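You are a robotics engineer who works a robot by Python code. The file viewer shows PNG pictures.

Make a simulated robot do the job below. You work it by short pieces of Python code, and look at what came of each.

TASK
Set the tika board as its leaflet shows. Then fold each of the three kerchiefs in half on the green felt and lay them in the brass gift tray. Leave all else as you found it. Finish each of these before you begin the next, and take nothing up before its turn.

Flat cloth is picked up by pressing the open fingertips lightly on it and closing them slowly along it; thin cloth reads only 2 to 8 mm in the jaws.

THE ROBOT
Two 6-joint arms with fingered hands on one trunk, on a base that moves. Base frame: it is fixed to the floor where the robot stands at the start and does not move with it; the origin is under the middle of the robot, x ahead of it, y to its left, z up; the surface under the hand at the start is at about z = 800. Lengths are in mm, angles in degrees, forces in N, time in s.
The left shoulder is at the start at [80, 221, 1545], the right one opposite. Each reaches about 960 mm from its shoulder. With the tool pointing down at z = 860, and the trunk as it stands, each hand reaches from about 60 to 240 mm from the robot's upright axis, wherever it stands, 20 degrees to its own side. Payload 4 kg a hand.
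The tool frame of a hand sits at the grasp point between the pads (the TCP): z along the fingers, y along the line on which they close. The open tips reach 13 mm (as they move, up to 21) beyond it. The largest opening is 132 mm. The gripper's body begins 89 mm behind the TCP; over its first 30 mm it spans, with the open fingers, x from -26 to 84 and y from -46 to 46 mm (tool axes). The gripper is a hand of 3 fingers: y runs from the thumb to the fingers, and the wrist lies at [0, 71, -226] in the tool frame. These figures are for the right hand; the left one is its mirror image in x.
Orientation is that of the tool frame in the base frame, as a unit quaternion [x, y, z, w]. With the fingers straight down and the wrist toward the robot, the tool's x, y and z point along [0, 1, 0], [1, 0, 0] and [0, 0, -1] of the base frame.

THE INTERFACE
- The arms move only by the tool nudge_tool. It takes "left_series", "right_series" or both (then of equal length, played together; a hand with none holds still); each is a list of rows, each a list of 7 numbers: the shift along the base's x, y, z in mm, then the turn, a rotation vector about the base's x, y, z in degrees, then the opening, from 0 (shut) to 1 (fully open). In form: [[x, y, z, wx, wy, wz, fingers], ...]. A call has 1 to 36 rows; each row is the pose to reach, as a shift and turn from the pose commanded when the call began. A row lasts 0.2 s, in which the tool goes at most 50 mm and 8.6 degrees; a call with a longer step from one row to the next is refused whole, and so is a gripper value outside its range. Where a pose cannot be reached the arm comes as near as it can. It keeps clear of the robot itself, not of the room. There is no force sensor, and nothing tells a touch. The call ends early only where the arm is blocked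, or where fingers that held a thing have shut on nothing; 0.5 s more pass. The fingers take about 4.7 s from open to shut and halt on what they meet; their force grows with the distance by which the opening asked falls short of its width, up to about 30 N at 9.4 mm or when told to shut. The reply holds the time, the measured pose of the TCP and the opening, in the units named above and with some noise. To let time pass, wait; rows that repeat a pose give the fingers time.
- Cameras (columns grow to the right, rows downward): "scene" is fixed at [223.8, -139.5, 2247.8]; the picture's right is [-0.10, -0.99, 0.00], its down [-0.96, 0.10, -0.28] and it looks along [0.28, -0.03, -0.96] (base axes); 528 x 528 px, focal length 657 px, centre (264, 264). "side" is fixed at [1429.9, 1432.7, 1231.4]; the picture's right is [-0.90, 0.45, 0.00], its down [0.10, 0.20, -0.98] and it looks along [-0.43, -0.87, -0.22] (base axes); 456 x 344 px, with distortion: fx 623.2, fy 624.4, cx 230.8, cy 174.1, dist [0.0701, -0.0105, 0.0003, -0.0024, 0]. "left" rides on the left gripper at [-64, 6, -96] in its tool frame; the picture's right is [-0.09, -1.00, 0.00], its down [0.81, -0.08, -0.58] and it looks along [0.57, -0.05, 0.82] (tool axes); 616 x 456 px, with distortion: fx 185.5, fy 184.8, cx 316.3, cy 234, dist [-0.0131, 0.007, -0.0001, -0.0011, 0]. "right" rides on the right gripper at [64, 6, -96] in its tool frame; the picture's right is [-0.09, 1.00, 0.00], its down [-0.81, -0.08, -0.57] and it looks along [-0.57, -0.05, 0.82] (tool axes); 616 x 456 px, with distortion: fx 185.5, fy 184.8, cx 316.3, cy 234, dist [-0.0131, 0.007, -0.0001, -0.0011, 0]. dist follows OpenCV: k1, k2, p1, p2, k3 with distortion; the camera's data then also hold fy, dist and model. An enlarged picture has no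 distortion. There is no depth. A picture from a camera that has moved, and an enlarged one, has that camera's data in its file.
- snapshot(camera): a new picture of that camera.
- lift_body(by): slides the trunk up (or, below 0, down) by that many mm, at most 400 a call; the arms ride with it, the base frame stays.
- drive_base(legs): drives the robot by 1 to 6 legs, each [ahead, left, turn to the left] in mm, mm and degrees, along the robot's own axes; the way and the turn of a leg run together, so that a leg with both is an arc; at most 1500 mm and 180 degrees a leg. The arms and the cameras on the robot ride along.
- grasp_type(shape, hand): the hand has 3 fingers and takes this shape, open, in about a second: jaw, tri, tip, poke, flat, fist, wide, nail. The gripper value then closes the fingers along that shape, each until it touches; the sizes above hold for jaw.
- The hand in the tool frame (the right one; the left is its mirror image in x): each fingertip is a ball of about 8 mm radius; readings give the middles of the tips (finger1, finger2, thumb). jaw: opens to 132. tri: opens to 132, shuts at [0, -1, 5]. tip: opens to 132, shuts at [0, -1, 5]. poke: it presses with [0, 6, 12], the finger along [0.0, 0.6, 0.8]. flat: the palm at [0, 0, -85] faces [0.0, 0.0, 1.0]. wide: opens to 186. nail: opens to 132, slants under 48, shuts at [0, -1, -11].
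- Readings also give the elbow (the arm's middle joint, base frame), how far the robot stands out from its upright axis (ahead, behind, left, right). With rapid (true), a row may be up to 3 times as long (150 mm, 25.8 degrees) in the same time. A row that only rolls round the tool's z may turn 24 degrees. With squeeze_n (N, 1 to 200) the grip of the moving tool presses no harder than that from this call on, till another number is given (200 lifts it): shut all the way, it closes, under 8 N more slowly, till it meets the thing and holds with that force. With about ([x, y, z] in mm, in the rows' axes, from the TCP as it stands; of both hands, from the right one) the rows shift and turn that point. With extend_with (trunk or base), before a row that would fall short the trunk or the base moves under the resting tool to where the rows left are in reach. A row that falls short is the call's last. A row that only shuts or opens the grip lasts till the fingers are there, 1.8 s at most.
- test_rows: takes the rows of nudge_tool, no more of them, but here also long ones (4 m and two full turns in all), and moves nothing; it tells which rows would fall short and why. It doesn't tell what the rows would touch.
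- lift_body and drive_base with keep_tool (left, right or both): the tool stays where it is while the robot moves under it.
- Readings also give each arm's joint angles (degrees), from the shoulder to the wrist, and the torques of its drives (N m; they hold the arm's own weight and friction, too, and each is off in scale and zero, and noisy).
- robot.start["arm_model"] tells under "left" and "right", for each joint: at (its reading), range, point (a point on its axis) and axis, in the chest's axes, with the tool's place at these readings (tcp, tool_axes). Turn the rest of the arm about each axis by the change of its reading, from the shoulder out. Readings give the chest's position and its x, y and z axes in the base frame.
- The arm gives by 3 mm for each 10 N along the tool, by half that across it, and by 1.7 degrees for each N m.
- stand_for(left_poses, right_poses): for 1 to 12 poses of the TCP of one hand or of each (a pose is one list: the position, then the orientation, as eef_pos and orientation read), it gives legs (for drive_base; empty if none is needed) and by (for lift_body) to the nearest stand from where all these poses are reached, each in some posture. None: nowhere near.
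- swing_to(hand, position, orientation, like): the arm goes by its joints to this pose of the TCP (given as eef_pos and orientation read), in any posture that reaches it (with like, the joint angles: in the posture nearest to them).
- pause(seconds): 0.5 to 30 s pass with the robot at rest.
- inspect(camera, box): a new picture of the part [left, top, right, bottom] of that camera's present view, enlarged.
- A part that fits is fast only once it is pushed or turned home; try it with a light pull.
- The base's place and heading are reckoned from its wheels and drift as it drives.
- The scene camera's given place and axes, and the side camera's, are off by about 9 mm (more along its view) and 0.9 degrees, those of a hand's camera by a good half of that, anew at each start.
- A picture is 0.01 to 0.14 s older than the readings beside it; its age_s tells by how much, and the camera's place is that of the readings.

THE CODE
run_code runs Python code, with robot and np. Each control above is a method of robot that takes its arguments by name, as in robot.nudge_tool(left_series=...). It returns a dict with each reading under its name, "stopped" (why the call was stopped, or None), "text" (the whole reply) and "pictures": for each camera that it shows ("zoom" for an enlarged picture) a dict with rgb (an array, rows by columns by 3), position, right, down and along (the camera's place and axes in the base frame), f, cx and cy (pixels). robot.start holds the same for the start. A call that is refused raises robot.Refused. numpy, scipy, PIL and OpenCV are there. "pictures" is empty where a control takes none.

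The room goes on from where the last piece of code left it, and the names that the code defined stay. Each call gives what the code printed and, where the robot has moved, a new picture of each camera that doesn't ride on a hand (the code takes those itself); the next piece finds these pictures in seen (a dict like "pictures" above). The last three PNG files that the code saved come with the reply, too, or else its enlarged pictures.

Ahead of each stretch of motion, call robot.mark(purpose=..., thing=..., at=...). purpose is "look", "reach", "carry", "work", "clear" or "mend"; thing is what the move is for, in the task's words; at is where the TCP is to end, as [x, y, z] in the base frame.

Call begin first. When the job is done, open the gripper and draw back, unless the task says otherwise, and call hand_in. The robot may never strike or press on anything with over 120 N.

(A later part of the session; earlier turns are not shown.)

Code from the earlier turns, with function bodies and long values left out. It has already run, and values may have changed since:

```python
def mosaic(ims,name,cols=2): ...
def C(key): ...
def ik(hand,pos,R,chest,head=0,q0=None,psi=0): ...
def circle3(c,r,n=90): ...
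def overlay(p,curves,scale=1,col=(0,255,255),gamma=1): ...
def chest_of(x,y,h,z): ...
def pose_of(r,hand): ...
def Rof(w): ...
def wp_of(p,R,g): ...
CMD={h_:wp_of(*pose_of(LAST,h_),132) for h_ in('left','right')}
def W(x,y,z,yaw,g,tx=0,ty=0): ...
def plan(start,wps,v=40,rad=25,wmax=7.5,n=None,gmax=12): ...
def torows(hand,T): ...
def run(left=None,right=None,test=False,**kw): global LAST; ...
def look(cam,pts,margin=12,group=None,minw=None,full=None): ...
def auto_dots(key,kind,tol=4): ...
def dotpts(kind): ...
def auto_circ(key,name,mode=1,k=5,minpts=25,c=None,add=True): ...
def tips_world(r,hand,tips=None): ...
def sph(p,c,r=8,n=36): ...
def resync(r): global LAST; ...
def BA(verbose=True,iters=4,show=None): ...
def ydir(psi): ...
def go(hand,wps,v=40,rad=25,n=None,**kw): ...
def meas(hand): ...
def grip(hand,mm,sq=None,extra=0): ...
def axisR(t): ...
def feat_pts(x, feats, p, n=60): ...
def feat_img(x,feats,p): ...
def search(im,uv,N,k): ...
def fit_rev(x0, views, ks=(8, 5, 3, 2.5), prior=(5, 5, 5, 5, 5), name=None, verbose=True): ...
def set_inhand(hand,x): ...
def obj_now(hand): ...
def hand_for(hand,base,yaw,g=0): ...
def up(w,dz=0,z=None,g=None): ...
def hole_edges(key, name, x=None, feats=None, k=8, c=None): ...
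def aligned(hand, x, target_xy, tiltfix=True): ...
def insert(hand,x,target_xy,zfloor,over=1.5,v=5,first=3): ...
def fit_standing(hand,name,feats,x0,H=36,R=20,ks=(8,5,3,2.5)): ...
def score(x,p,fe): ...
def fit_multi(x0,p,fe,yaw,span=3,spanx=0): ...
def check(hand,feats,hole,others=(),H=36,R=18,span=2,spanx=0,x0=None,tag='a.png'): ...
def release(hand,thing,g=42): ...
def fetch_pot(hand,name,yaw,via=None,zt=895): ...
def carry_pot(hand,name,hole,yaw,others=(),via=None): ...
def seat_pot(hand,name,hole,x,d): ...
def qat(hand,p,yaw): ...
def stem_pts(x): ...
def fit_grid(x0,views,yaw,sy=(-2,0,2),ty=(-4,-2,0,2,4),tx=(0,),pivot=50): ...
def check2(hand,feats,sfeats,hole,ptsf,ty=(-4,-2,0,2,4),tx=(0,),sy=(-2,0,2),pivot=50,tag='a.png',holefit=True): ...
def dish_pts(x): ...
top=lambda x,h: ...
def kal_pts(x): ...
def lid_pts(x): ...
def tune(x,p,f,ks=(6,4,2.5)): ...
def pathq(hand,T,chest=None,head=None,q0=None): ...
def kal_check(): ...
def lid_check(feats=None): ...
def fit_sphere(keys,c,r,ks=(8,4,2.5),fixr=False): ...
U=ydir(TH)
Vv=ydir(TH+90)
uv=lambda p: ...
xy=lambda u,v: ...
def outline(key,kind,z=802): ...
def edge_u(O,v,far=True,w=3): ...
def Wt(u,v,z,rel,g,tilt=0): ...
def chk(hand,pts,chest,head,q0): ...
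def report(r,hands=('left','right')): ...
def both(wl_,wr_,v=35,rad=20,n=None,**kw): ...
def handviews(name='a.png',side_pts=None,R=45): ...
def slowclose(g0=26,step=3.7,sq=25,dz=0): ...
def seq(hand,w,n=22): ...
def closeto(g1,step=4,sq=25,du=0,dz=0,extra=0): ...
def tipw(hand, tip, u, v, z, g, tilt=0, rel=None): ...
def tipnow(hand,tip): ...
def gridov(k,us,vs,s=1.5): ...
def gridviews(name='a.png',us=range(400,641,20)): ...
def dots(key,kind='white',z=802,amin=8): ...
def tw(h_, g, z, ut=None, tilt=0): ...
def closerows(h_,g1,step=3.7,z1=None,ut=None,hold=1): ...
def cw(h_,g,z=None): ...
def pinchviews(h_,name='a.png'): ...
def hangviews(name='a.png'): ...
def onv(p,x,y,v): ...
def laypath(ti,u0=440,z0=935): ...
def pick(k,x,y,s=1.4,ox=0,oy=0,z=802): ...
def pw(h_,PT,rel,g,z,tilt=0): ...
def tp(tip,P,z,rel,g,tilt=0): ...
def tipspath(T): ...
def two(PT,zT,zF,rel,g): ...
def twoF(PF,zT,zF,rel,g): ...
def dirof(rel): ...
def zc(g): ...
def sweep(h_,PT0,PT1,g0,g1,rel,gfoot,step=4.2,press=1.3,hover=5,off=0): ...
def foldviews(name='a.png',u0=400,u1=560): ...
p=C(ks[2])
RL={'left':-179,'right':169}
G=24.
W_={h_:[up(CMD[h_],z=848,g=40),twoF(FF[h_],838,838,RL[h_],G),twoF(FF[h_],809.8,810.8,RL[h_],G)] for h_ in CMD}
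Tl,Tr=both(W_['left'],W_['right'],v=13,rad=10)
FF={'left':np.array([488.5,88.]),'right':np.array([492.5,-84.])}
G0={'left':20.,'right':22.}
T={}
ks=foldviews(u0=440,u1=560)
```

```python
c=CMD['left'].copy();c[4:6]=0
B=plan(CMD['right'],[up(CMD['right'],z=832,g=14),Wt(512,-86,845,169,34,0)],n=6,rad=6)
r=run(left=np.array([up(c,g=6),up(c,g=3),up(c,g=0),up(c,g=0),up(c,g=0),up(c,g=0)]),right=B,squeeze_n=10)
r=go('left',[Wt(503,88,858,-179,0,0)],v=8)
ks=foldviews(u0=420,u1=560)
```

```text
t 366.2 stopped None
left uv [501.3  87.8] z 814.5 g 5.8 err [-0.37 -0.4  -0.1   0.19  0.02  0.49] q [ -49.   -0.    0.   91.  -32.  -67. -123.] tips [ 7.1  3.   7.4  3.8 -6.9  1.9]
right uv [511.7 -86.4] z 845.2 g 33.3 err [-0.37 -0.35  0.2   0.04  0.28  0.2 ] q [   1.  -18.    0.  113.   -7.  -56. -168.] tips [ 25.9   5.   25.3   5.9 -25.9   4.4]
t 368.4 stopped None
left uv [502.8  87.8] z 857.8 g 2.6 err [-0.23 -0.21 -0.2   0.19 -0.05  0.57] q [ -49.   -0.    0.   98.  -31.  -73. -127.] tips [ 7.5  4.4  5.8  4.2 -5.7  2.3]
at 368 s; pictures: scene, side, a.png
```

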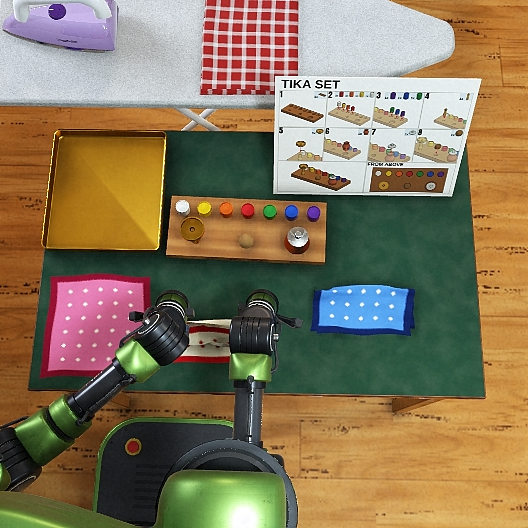

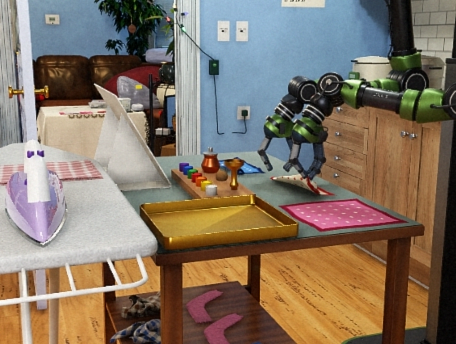

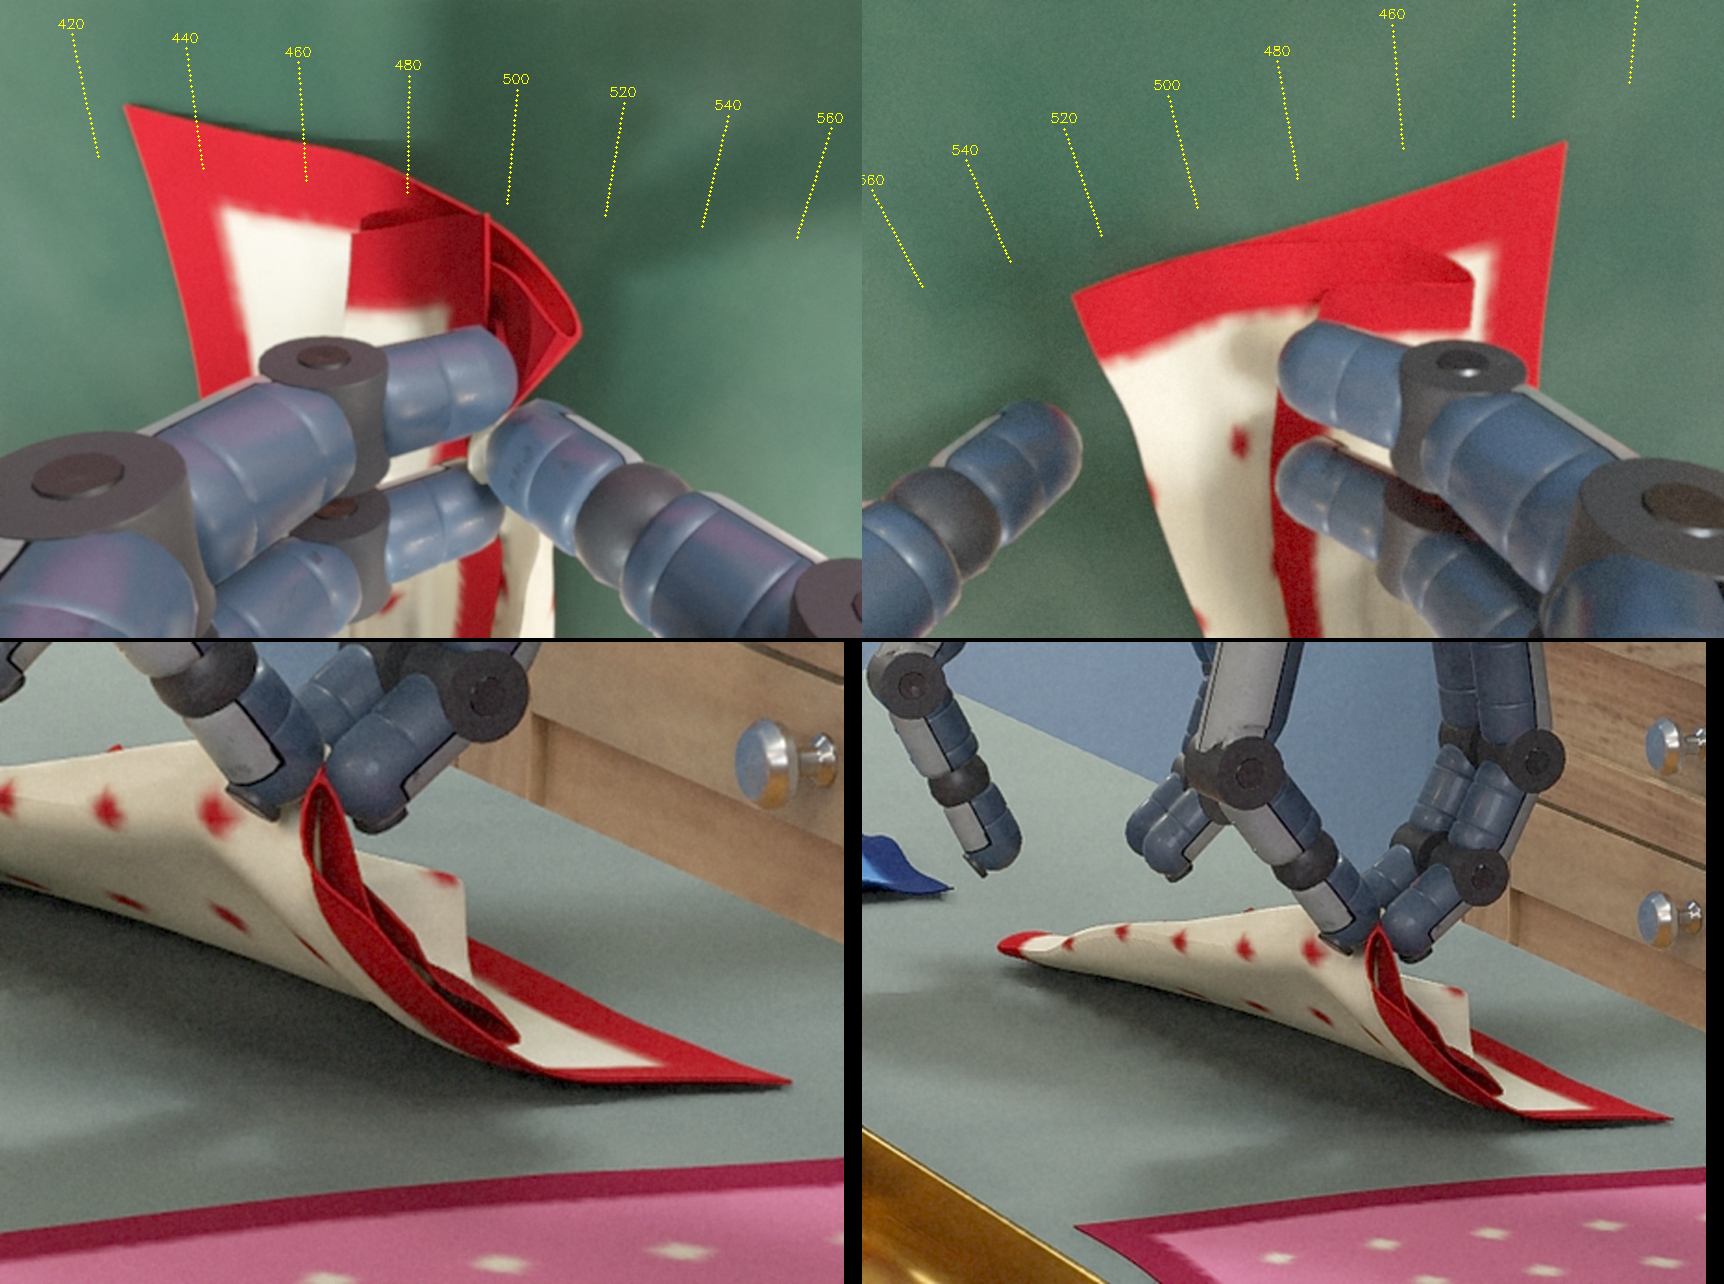

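```python
k=look('side',np.array([[*xy(u,v),z] for u in(490,540) for v in(-120,10) for z in(798,845)]),1,minw=50)
kr=look('right',np.array([[*xy(u,v),z] for u in(440,550) for v in(-120,0) for z in(800,830)]),2)
kl=look('left',np.array([[*xy(u,v),z] for u in(440,550) for v in(-120,-40) for z in(800,830)]),2)
ln=[np.array([[*xy(515,v),z] for z in np.linspace(801,841,5)]) for v in(-110,-85,-60,-35)]
mosaic([overlay(C(k),ln,1.85,gamma=.65),gridov(kr,range(480,541,20),(-130,-118),1.37),overlay(C(kl),ln,1.37,gamma=.7)[::-1]],'a.png')
print(k,kr,kl)
```

```text
side#357 right#358 left#359
at 368 s; pictures: a.png
```

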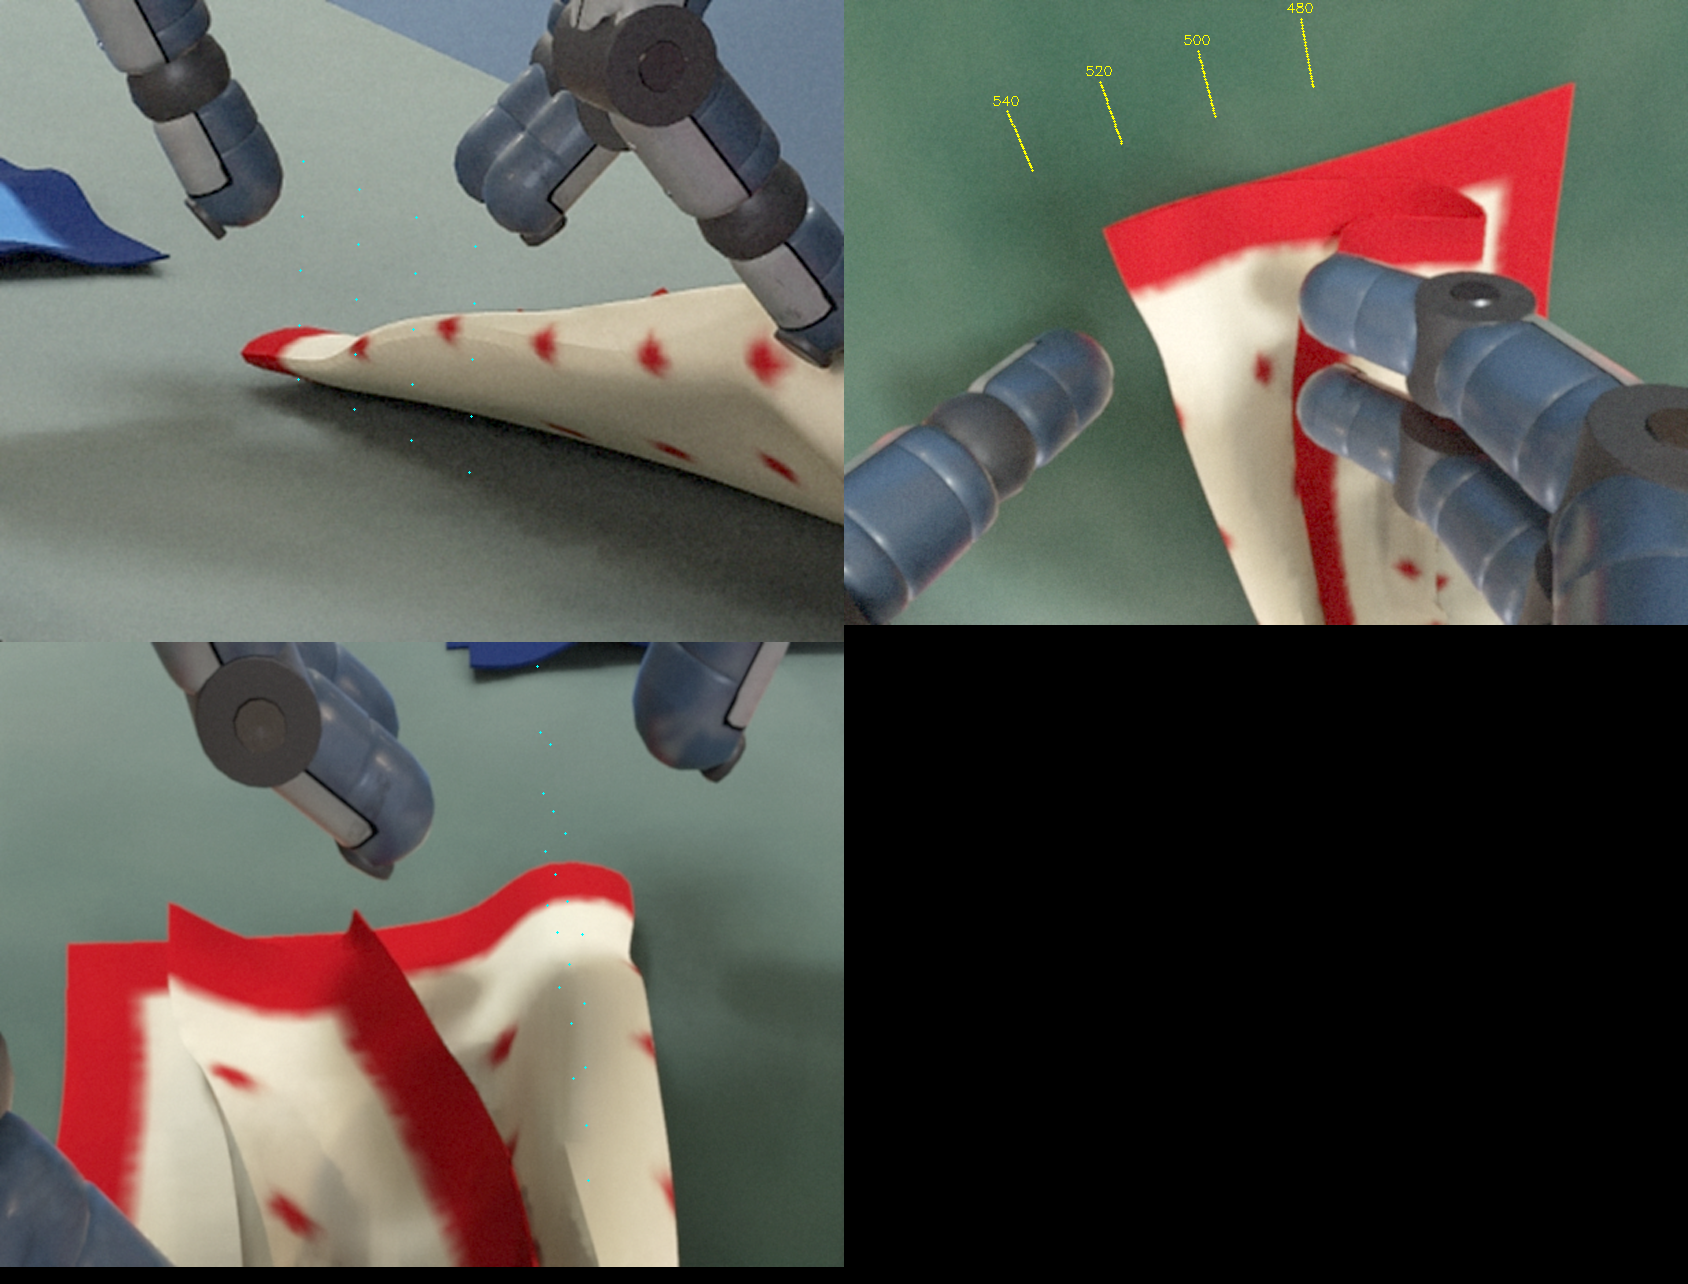

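```python
r=run(left=plan(CMD['left'],[Wt(503,74,898,-179,0,0)],v=8),right=plan(CMD['right'],[Wt(516,-86,858,169,34,0)],v=8))
def slopeviews():
    k=look('side',np.array([[*xy(u,v),z] for u in(420,540) for v in(-120,110) for z in(798,900)]),1,minw=50)
    kr=look('right',np.array([[*xy(u,v),z] for u in(420,550) for v in(-120,20) for z in(800,850)]),2)
    kl=look('left',np.array([[*xy(u,v),z] for u in(420,550) for v in(-120,0) for z in(800,840)]),2)
    ln=[np.array([[*xy(515,v),z] for z in np.linspace(801,841,5)]) for v in(-110,-85,-60,-35)]
    mosaic([overlay(C(k),ln,1.85,gamma=.65),gridov(kr,range(440,541,20),(-130,-118),1.37),overlay(C(kl),ln,1.37,gamma=.7)[::-1]],'a.png');return k,kr,kl
ks=slopeviews()
```

```text
t 370.6 stopped None
left uv [502.7  73.7] z 897.6 g 2.6 err [-0.3  -0.31 -0.4   0.19  0.02  0.49] q [ -50.    2.    0.  102.  -31.  -79. -129.] tips [ 7.5  4.4  5.8  4.2 -5.7  2.3]
right uv [515.3 -86.5] z 858.8 g 33.7 err [-0.74 -0.39  0.8   0.04  0.28  0.2 ] q [   1.  -18.    0.  115.   -7.  -58. -169.] tips [ 25.9   5.   25.3   5.9 -25.9   4.4]
at 371 s; pictures: scene, side, a.png
```

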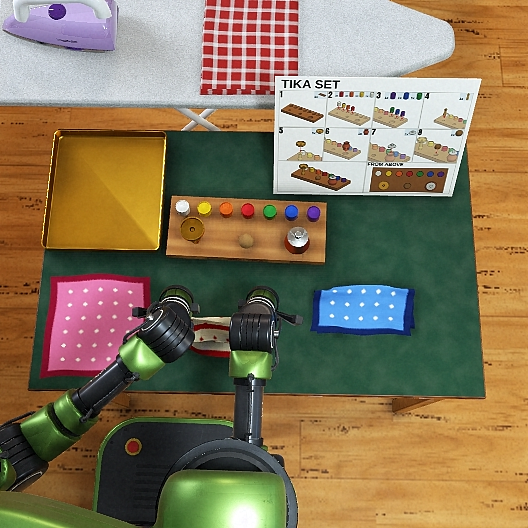

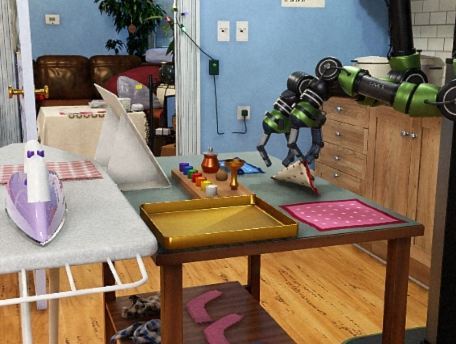

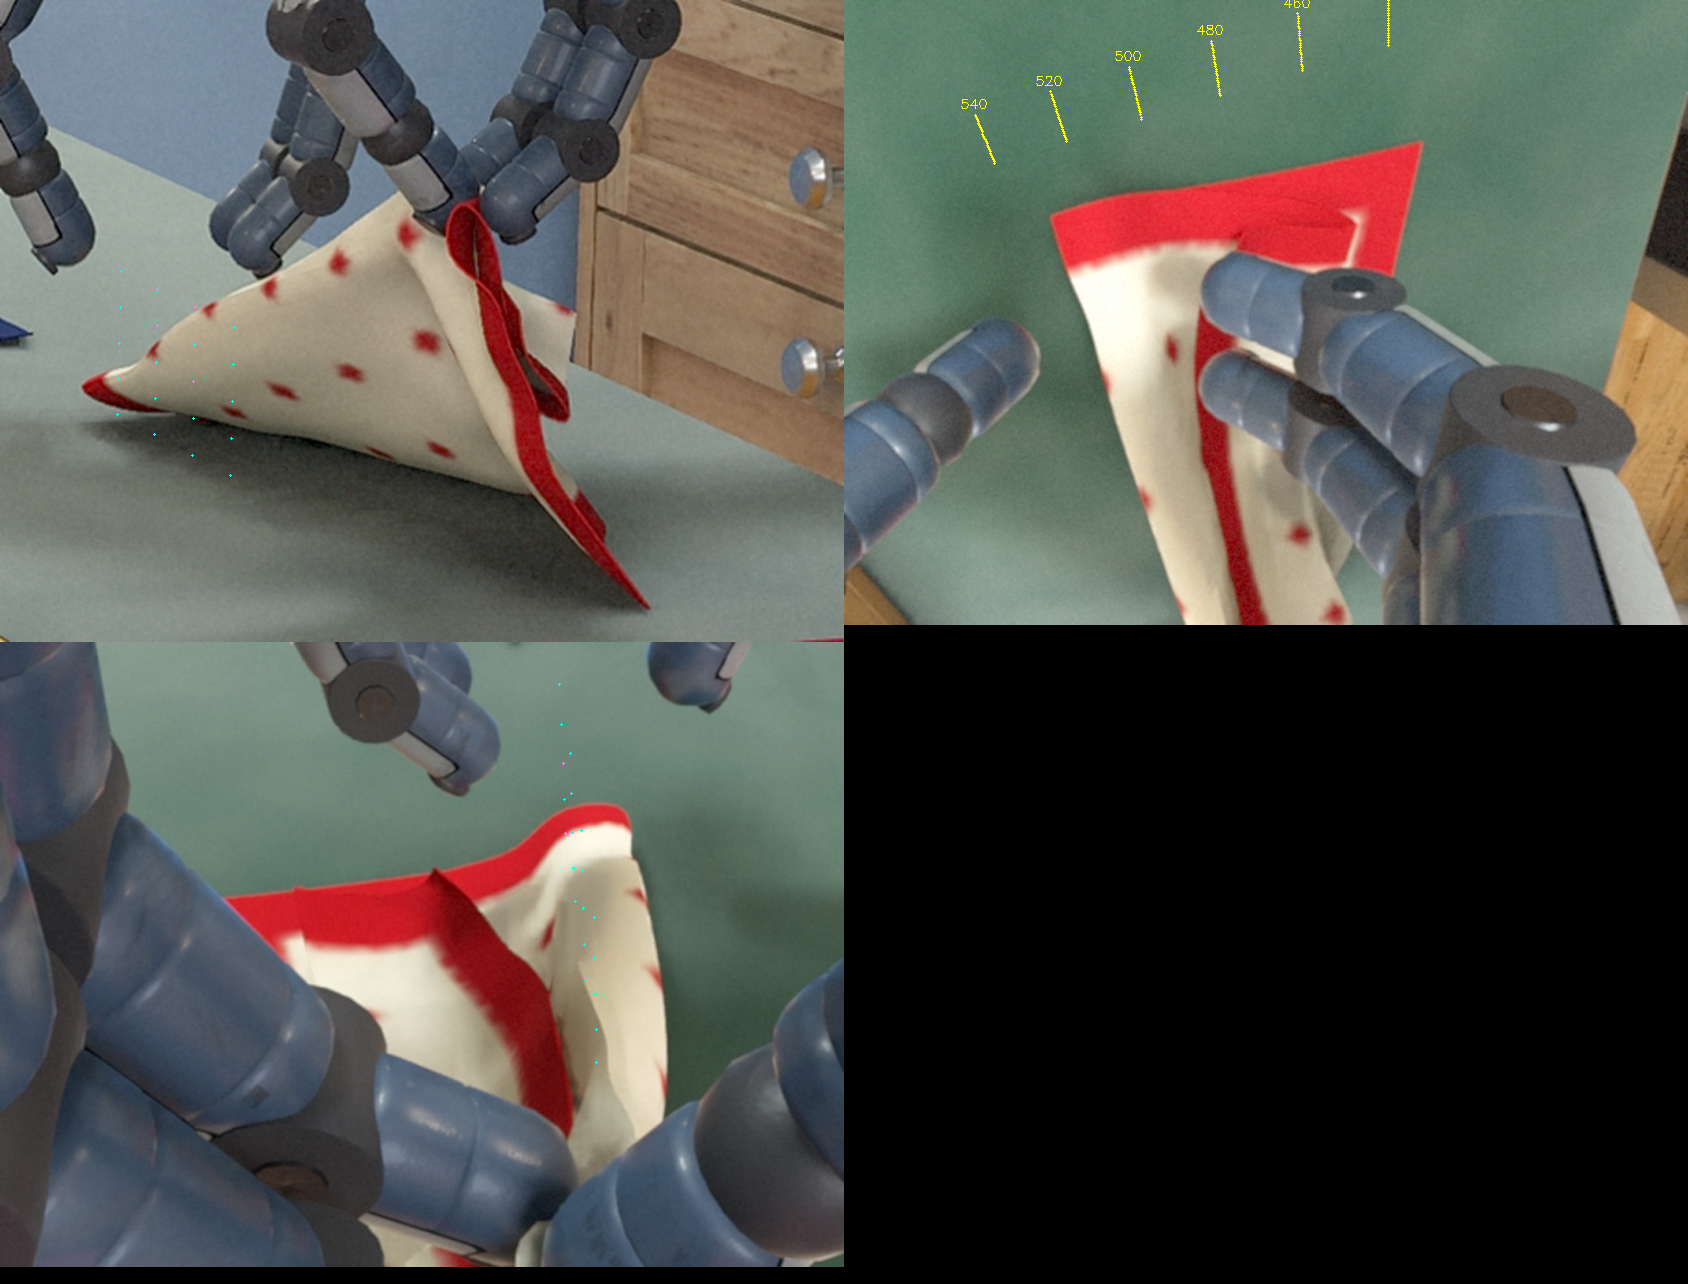

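```python
m=meas('left')
k1=look('side',np.array([m[:3]+d for d in([30,0,20],[-60,0,-60])]),1,minw=50)
k3=look('left',np.vstack([circle3(m[:3]-[0,0,8],30),m[:3]+[-45,25,-60]]),2)
k2=look('right',np.array([m[:3]+d for d in([30,0,15],[-60,0,-15],[-40,-60,-60])]),1,minw=60)
mosaic([overlay(C(k1),[],1.85,gamma=.6),overlay(C(k2),[],1.37,gamma=.6)[::-1],overlay(C(k3),[],1.37,gamma=.6)],'a.png')
```

```text
at 371 s; pictures: a.png
```

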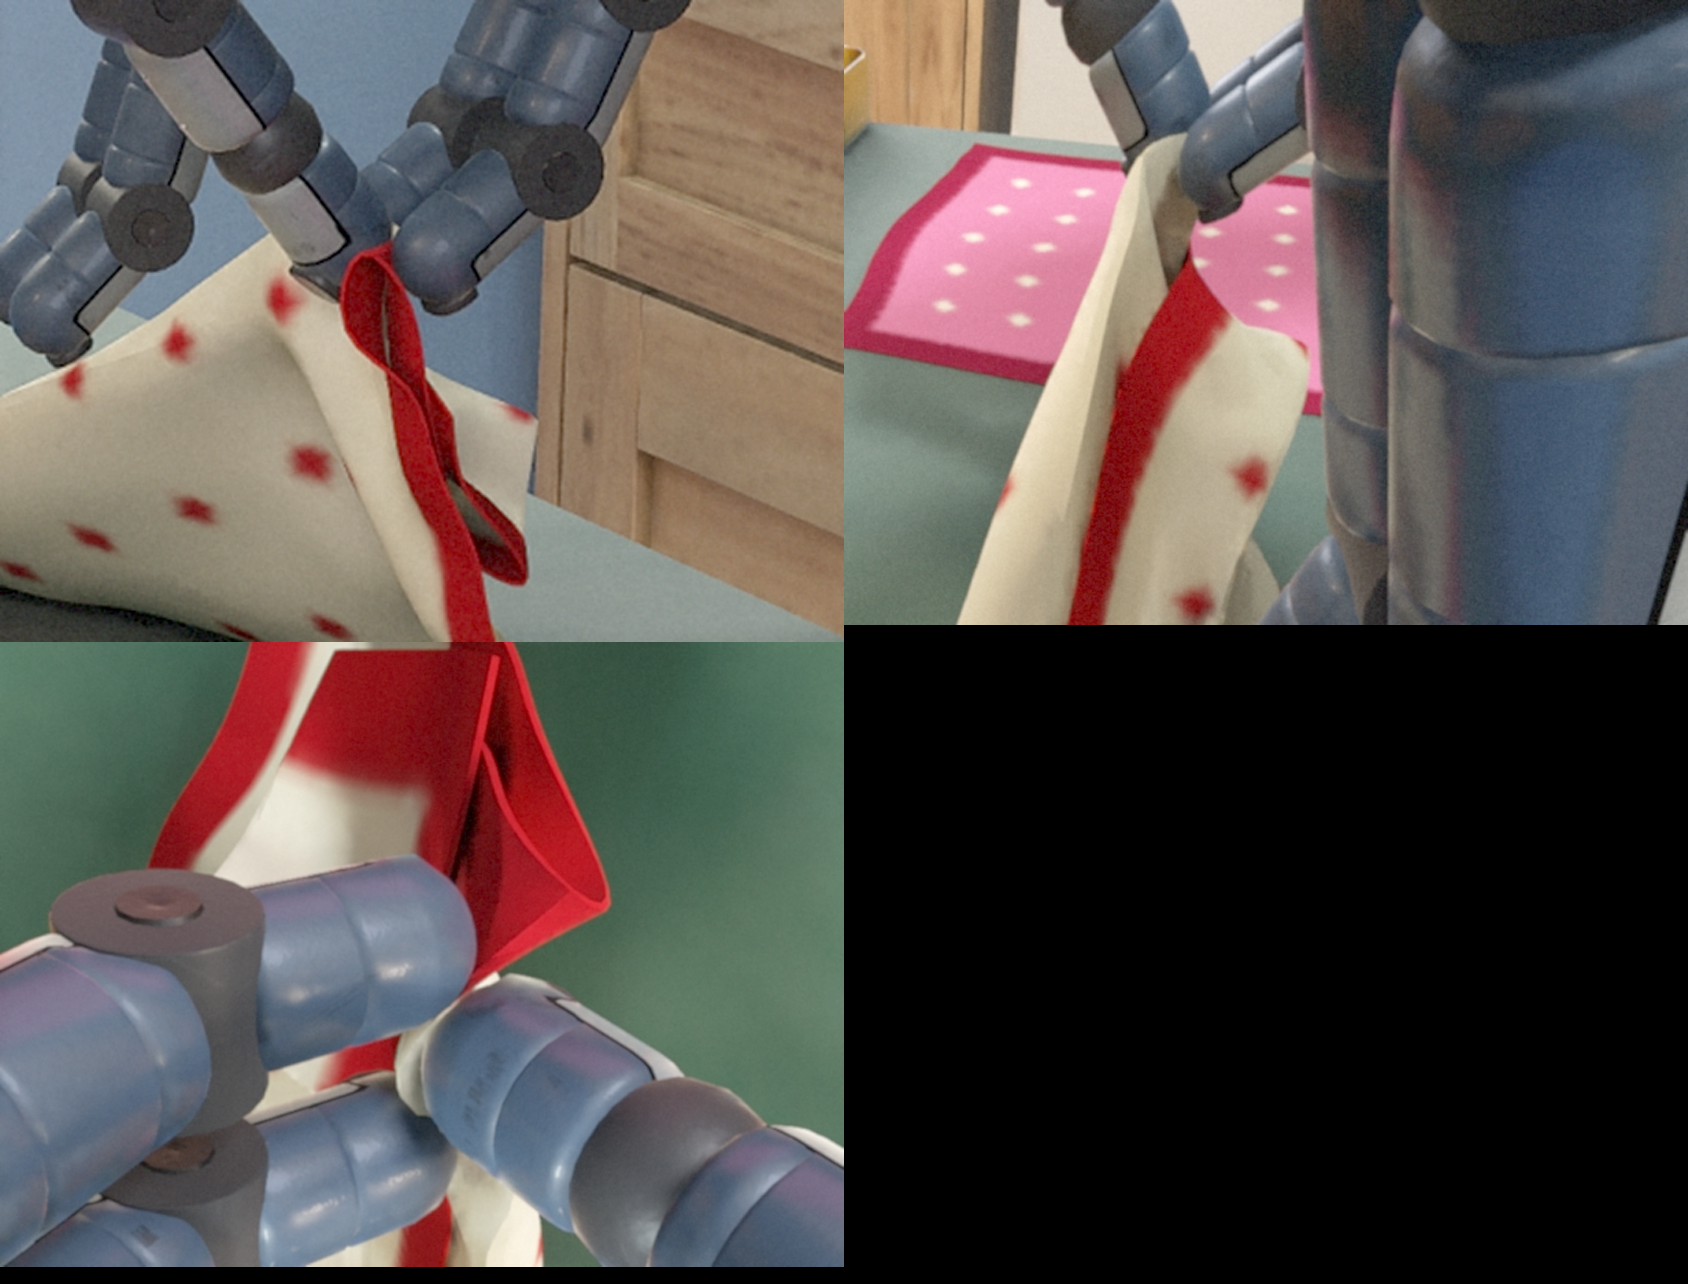

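```python
def fw(h_,PF,g,z,tilt=0,rel=None):
    rel=RL[h_] if rel is None else rel;return pw(h_,np.array(PF)+dirof(rel)*(g+17),rel,g,z,tilt)
PFr=np.array([503.,-78.])
a=plan(CMD['right'],[fw('right',PFr,26,836),fw('right',PFr,26,815.5)],v=12,rad=8)
T=np.vstack([a,[fw('right',PFr,g,815.3) for g in(22.5,19,15.5,12)]])
print(pathq('right',T))
robot.mark(purpose='reach',thing='cream kerchief',at=[float(x) for x in T[-1][:3]])
r=run(right=T,squeeze_n=10);print([tipnow('right',t_).round(1) for t_ in 'TF'])
pinchviews('right')
```

```text
{'err': np.float64(0.0), 'margin': array([106.,  49.,  33., 155.,  58.,   4.])}
t 373.4 stopped None
right uv [516.3 -80.6] z 815.7 g 13.1 err [-0.4   0.11  0.4   0.04  0.28  0.2 ] q [  -0.  -17.    0.  107.   -9.  -51. -166.] tips [ 9.   2.5  8.9  2.6 -7.7  0.3]
[array([524. , -81.5, 815.4]), array([507.5, -79.2, 813.2])]
at 373 s; pictures: scene, side, a.png
```

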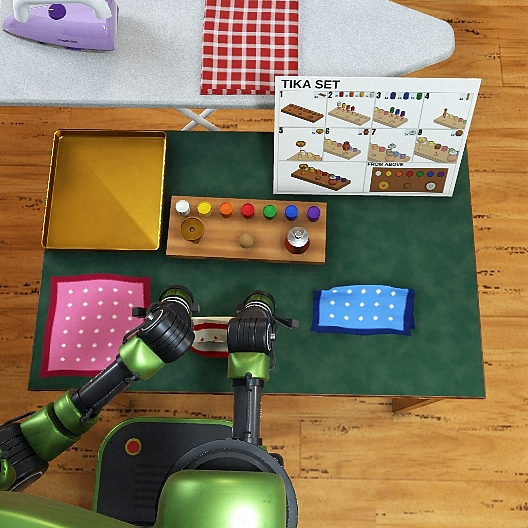

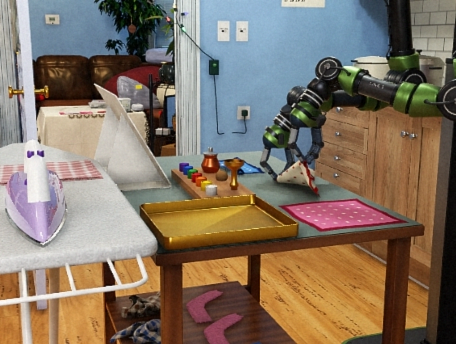

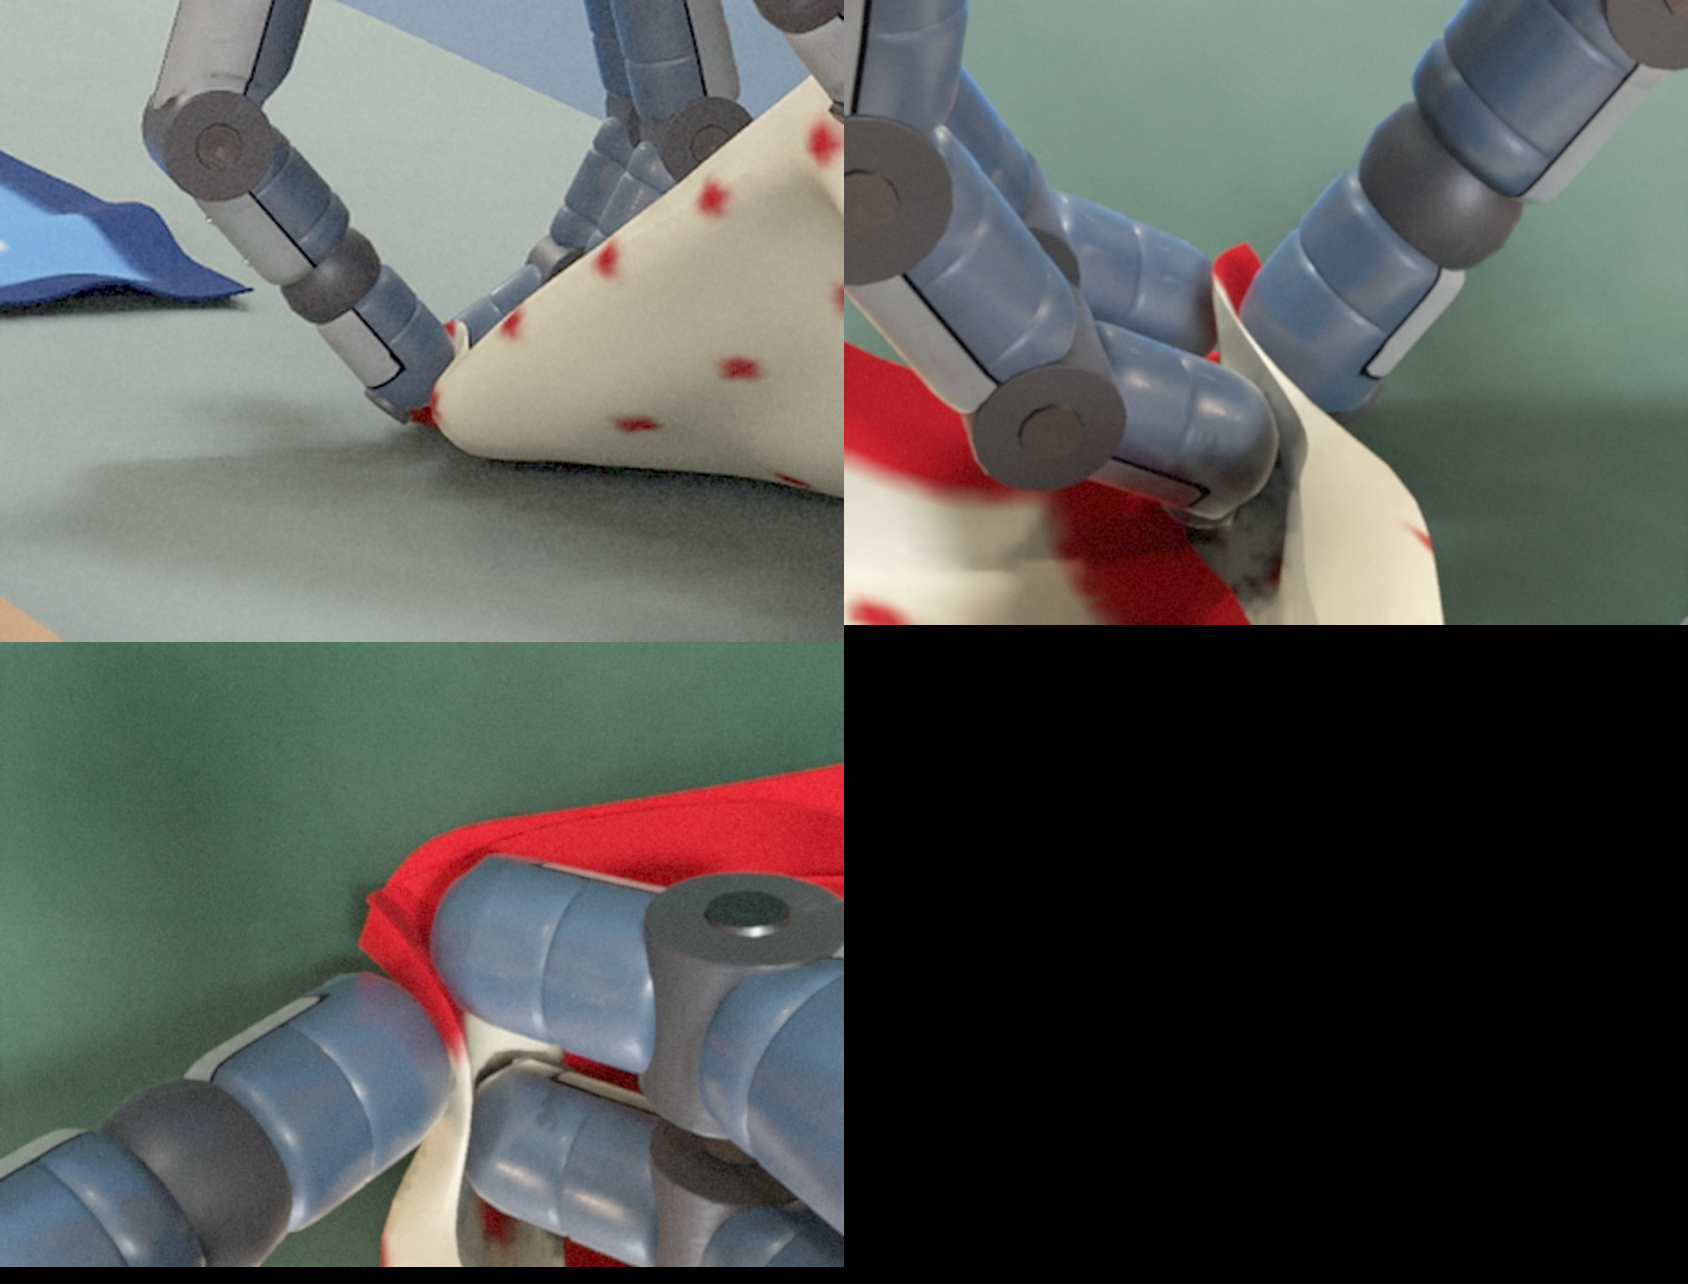

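```python
c=CMD['right'].copy()
r=run(right=np.array([up(c,g=8),up(c,g=4),up(c,g=0),up(c,g=0)]),squeeze_n=10)
robot.mark(purpose='work',thing='cream kerchief',at=[float(x) for x in Wt(470,88,938,-180,0)[:3]])
N=14;Tl=plan(CMD['left'],[Wt(470,88,938,-180,0,0)],n=N);Tr=plan(CMD['right'],[Wt(470,-85,938,169,0,0)],n=N)
print(np.linalg.norm(Tl[:,:3]-Tr[:,:3],axis=1).round(0),pathq('left',Tl),pathq('right',Tr))
r=run(left=Tl,right=Tr)
def hang2(name='a.png'):
    a,b=meas('left')[:3],meas('right')[:3]
    pts=np.array([p+[*(U*du+Vv*dv),dz] for p,dv in((a,35),(b,-35)) for du in(-50,50) for dz in(25,-135)])
    ks=[look('side',pts,3),look('side',pts[:4],3),look('left',pts[:4],4),look('right',pts[4:],4)]
    mosaic([overlay(C(ks[0]),[],1.85,gamma=.6),overlay(C(ks[1]),[],1.85,gamma=.6),overlay(C(ks[2]),[],1.37,gamma=.7),overlay(C(ks[3]),[],1.37,gamma=.7)],name);return ks
ks=hang2()
```

```text
t 374.4 stopped None
right uv [516.3 -80.5] z 816.5 g 7.1 err [-0.4   0.21  1.2   0.04  0.28  0.2 ] q [  -0.  -17.    0.  107.   -8.  -51. -166.] tips [ 8.1  4.1  7.8  2.9 -7.7  1.4]
[176. 175. 174. 172. 171. 170. 169. 169. 169. 169. 170. 172. 173. 173.] {'err': np.float64(0.0), 'margin': array([ 55.,  65.,  34., 133.,  30.,  40.])} {'err': np.float64(0.0), 'margin': array([106.,  43.,  15., 155.,  46.,   2.])}
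t 377.7 stopped None
left uv [469.8  87.6] z 938.1 g 2.6 err [-0.26 -0.36  0.1   0.05  0.04  0.65] q [ -52.   -2.    0.  113.  -31.  -86. -132.] tips [ 5.8  4.   5.8  4.2 -5.7  2.3]
right uv [469.8 -85.2] z 938.7 g 6.1 err [-0.17 -0.15  0.7   0.04  0.28  0.2 ] q [   1.  -24.    0.  132.   -6.  -69. -170.] tips [ 7.3  3.   7.6  4.2 -6.2  0.3]
at 378 s; pictures: scene, side, a.png
```

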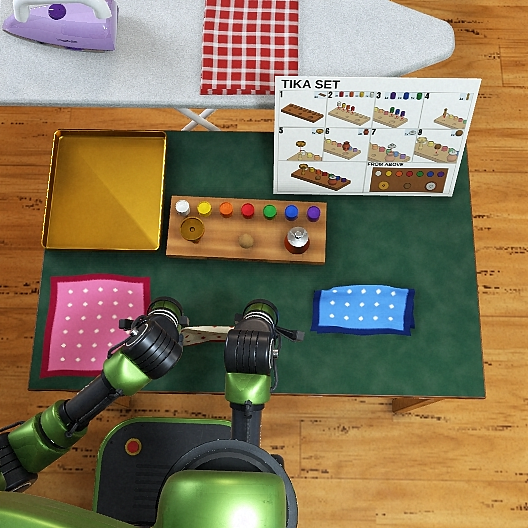

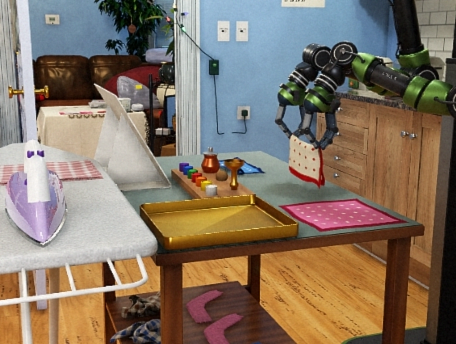

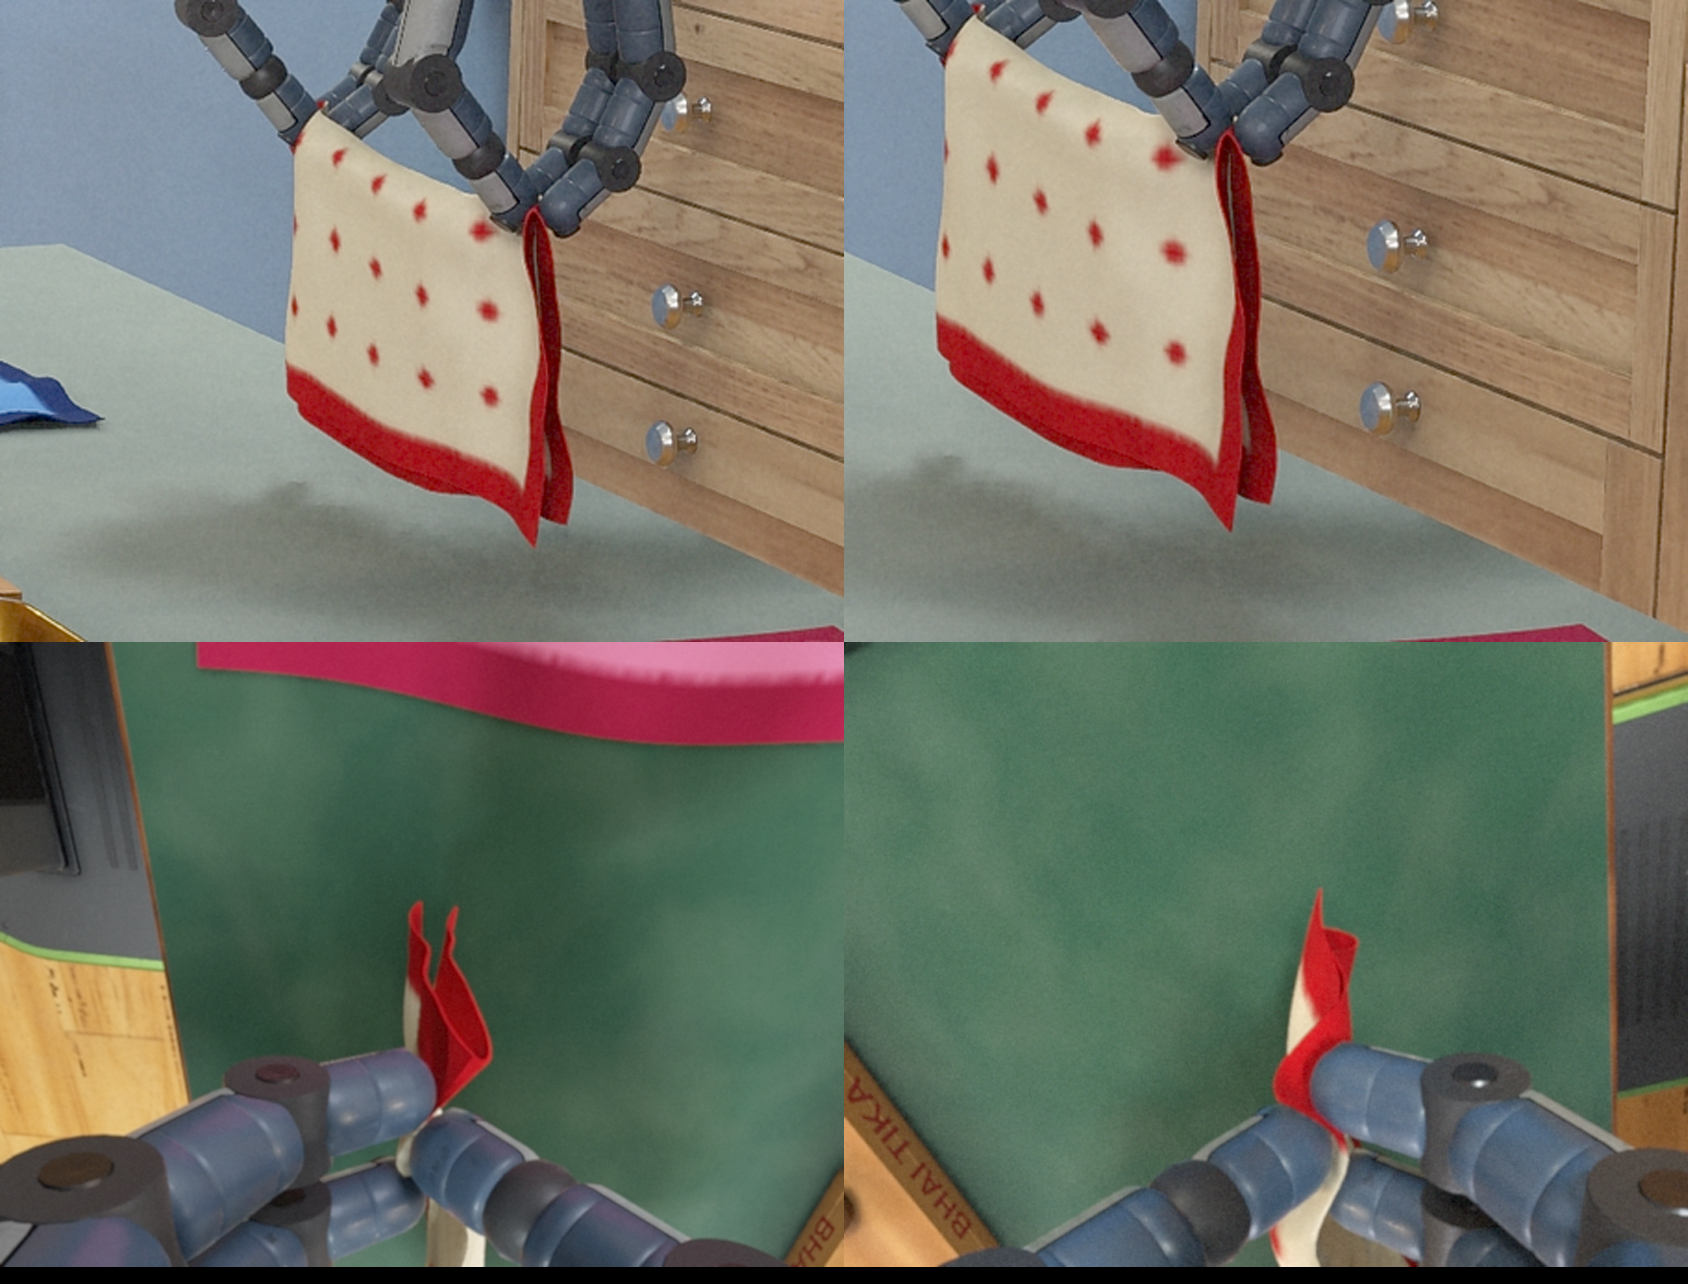

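```python
wl=[Wt(440,88,930,-180,0,0),Wt(500,88,890,-180,0,0),Wt(586,88,820,-180,0,0)];wr=[Wt(440,-85,930,169,0,0),Wt(500,-85,890,169,0,0),Wt(586,-85,820,169,0,0)]
Tl,Tr=both(wl,wr,v=11,rad=20);print(len(Tl),pathq('left',Tl),pathq('right',Tr))
robot.mark(purpose='work',thing='cream kerchief',at=[float(x) for x in Tl[-1][:3]])
r=run(left=Tl,right=Tr)
ks=foldviews(u0=460,u1=620)
```

```text
22 {'err': np.float64(0.0), 'margin': array([ 52.,  62.,  33., 132.,  29.,  40.])} {'err': np.float64(0.0), 'margin': array([106.,  39.,  14., 156.,  46.,   2.])}
t 382.6 stopped None
left uv [585.4  87.9] z 819.8 g 2.6 err [-0.57 -0.03 -0.2   0.21  0.04  0.65] q [ -40.    9.    0.   81.  -28.  -61. -132.] tips [ 6.6  4.   5.8  4.2 -5.7  2.3]
right uv [585.5 -84.8] z 820.6 g 6.1 err [-0.48  0.29  0.6   0.04  0.3   0.36] q [   0.   -7.    0.   99.   -8.  -53. -167.] tips [ 7.3  3.   7.6  4.2 -6.2  0.3]
at 383 s; pictures: scene, side, a.png
```

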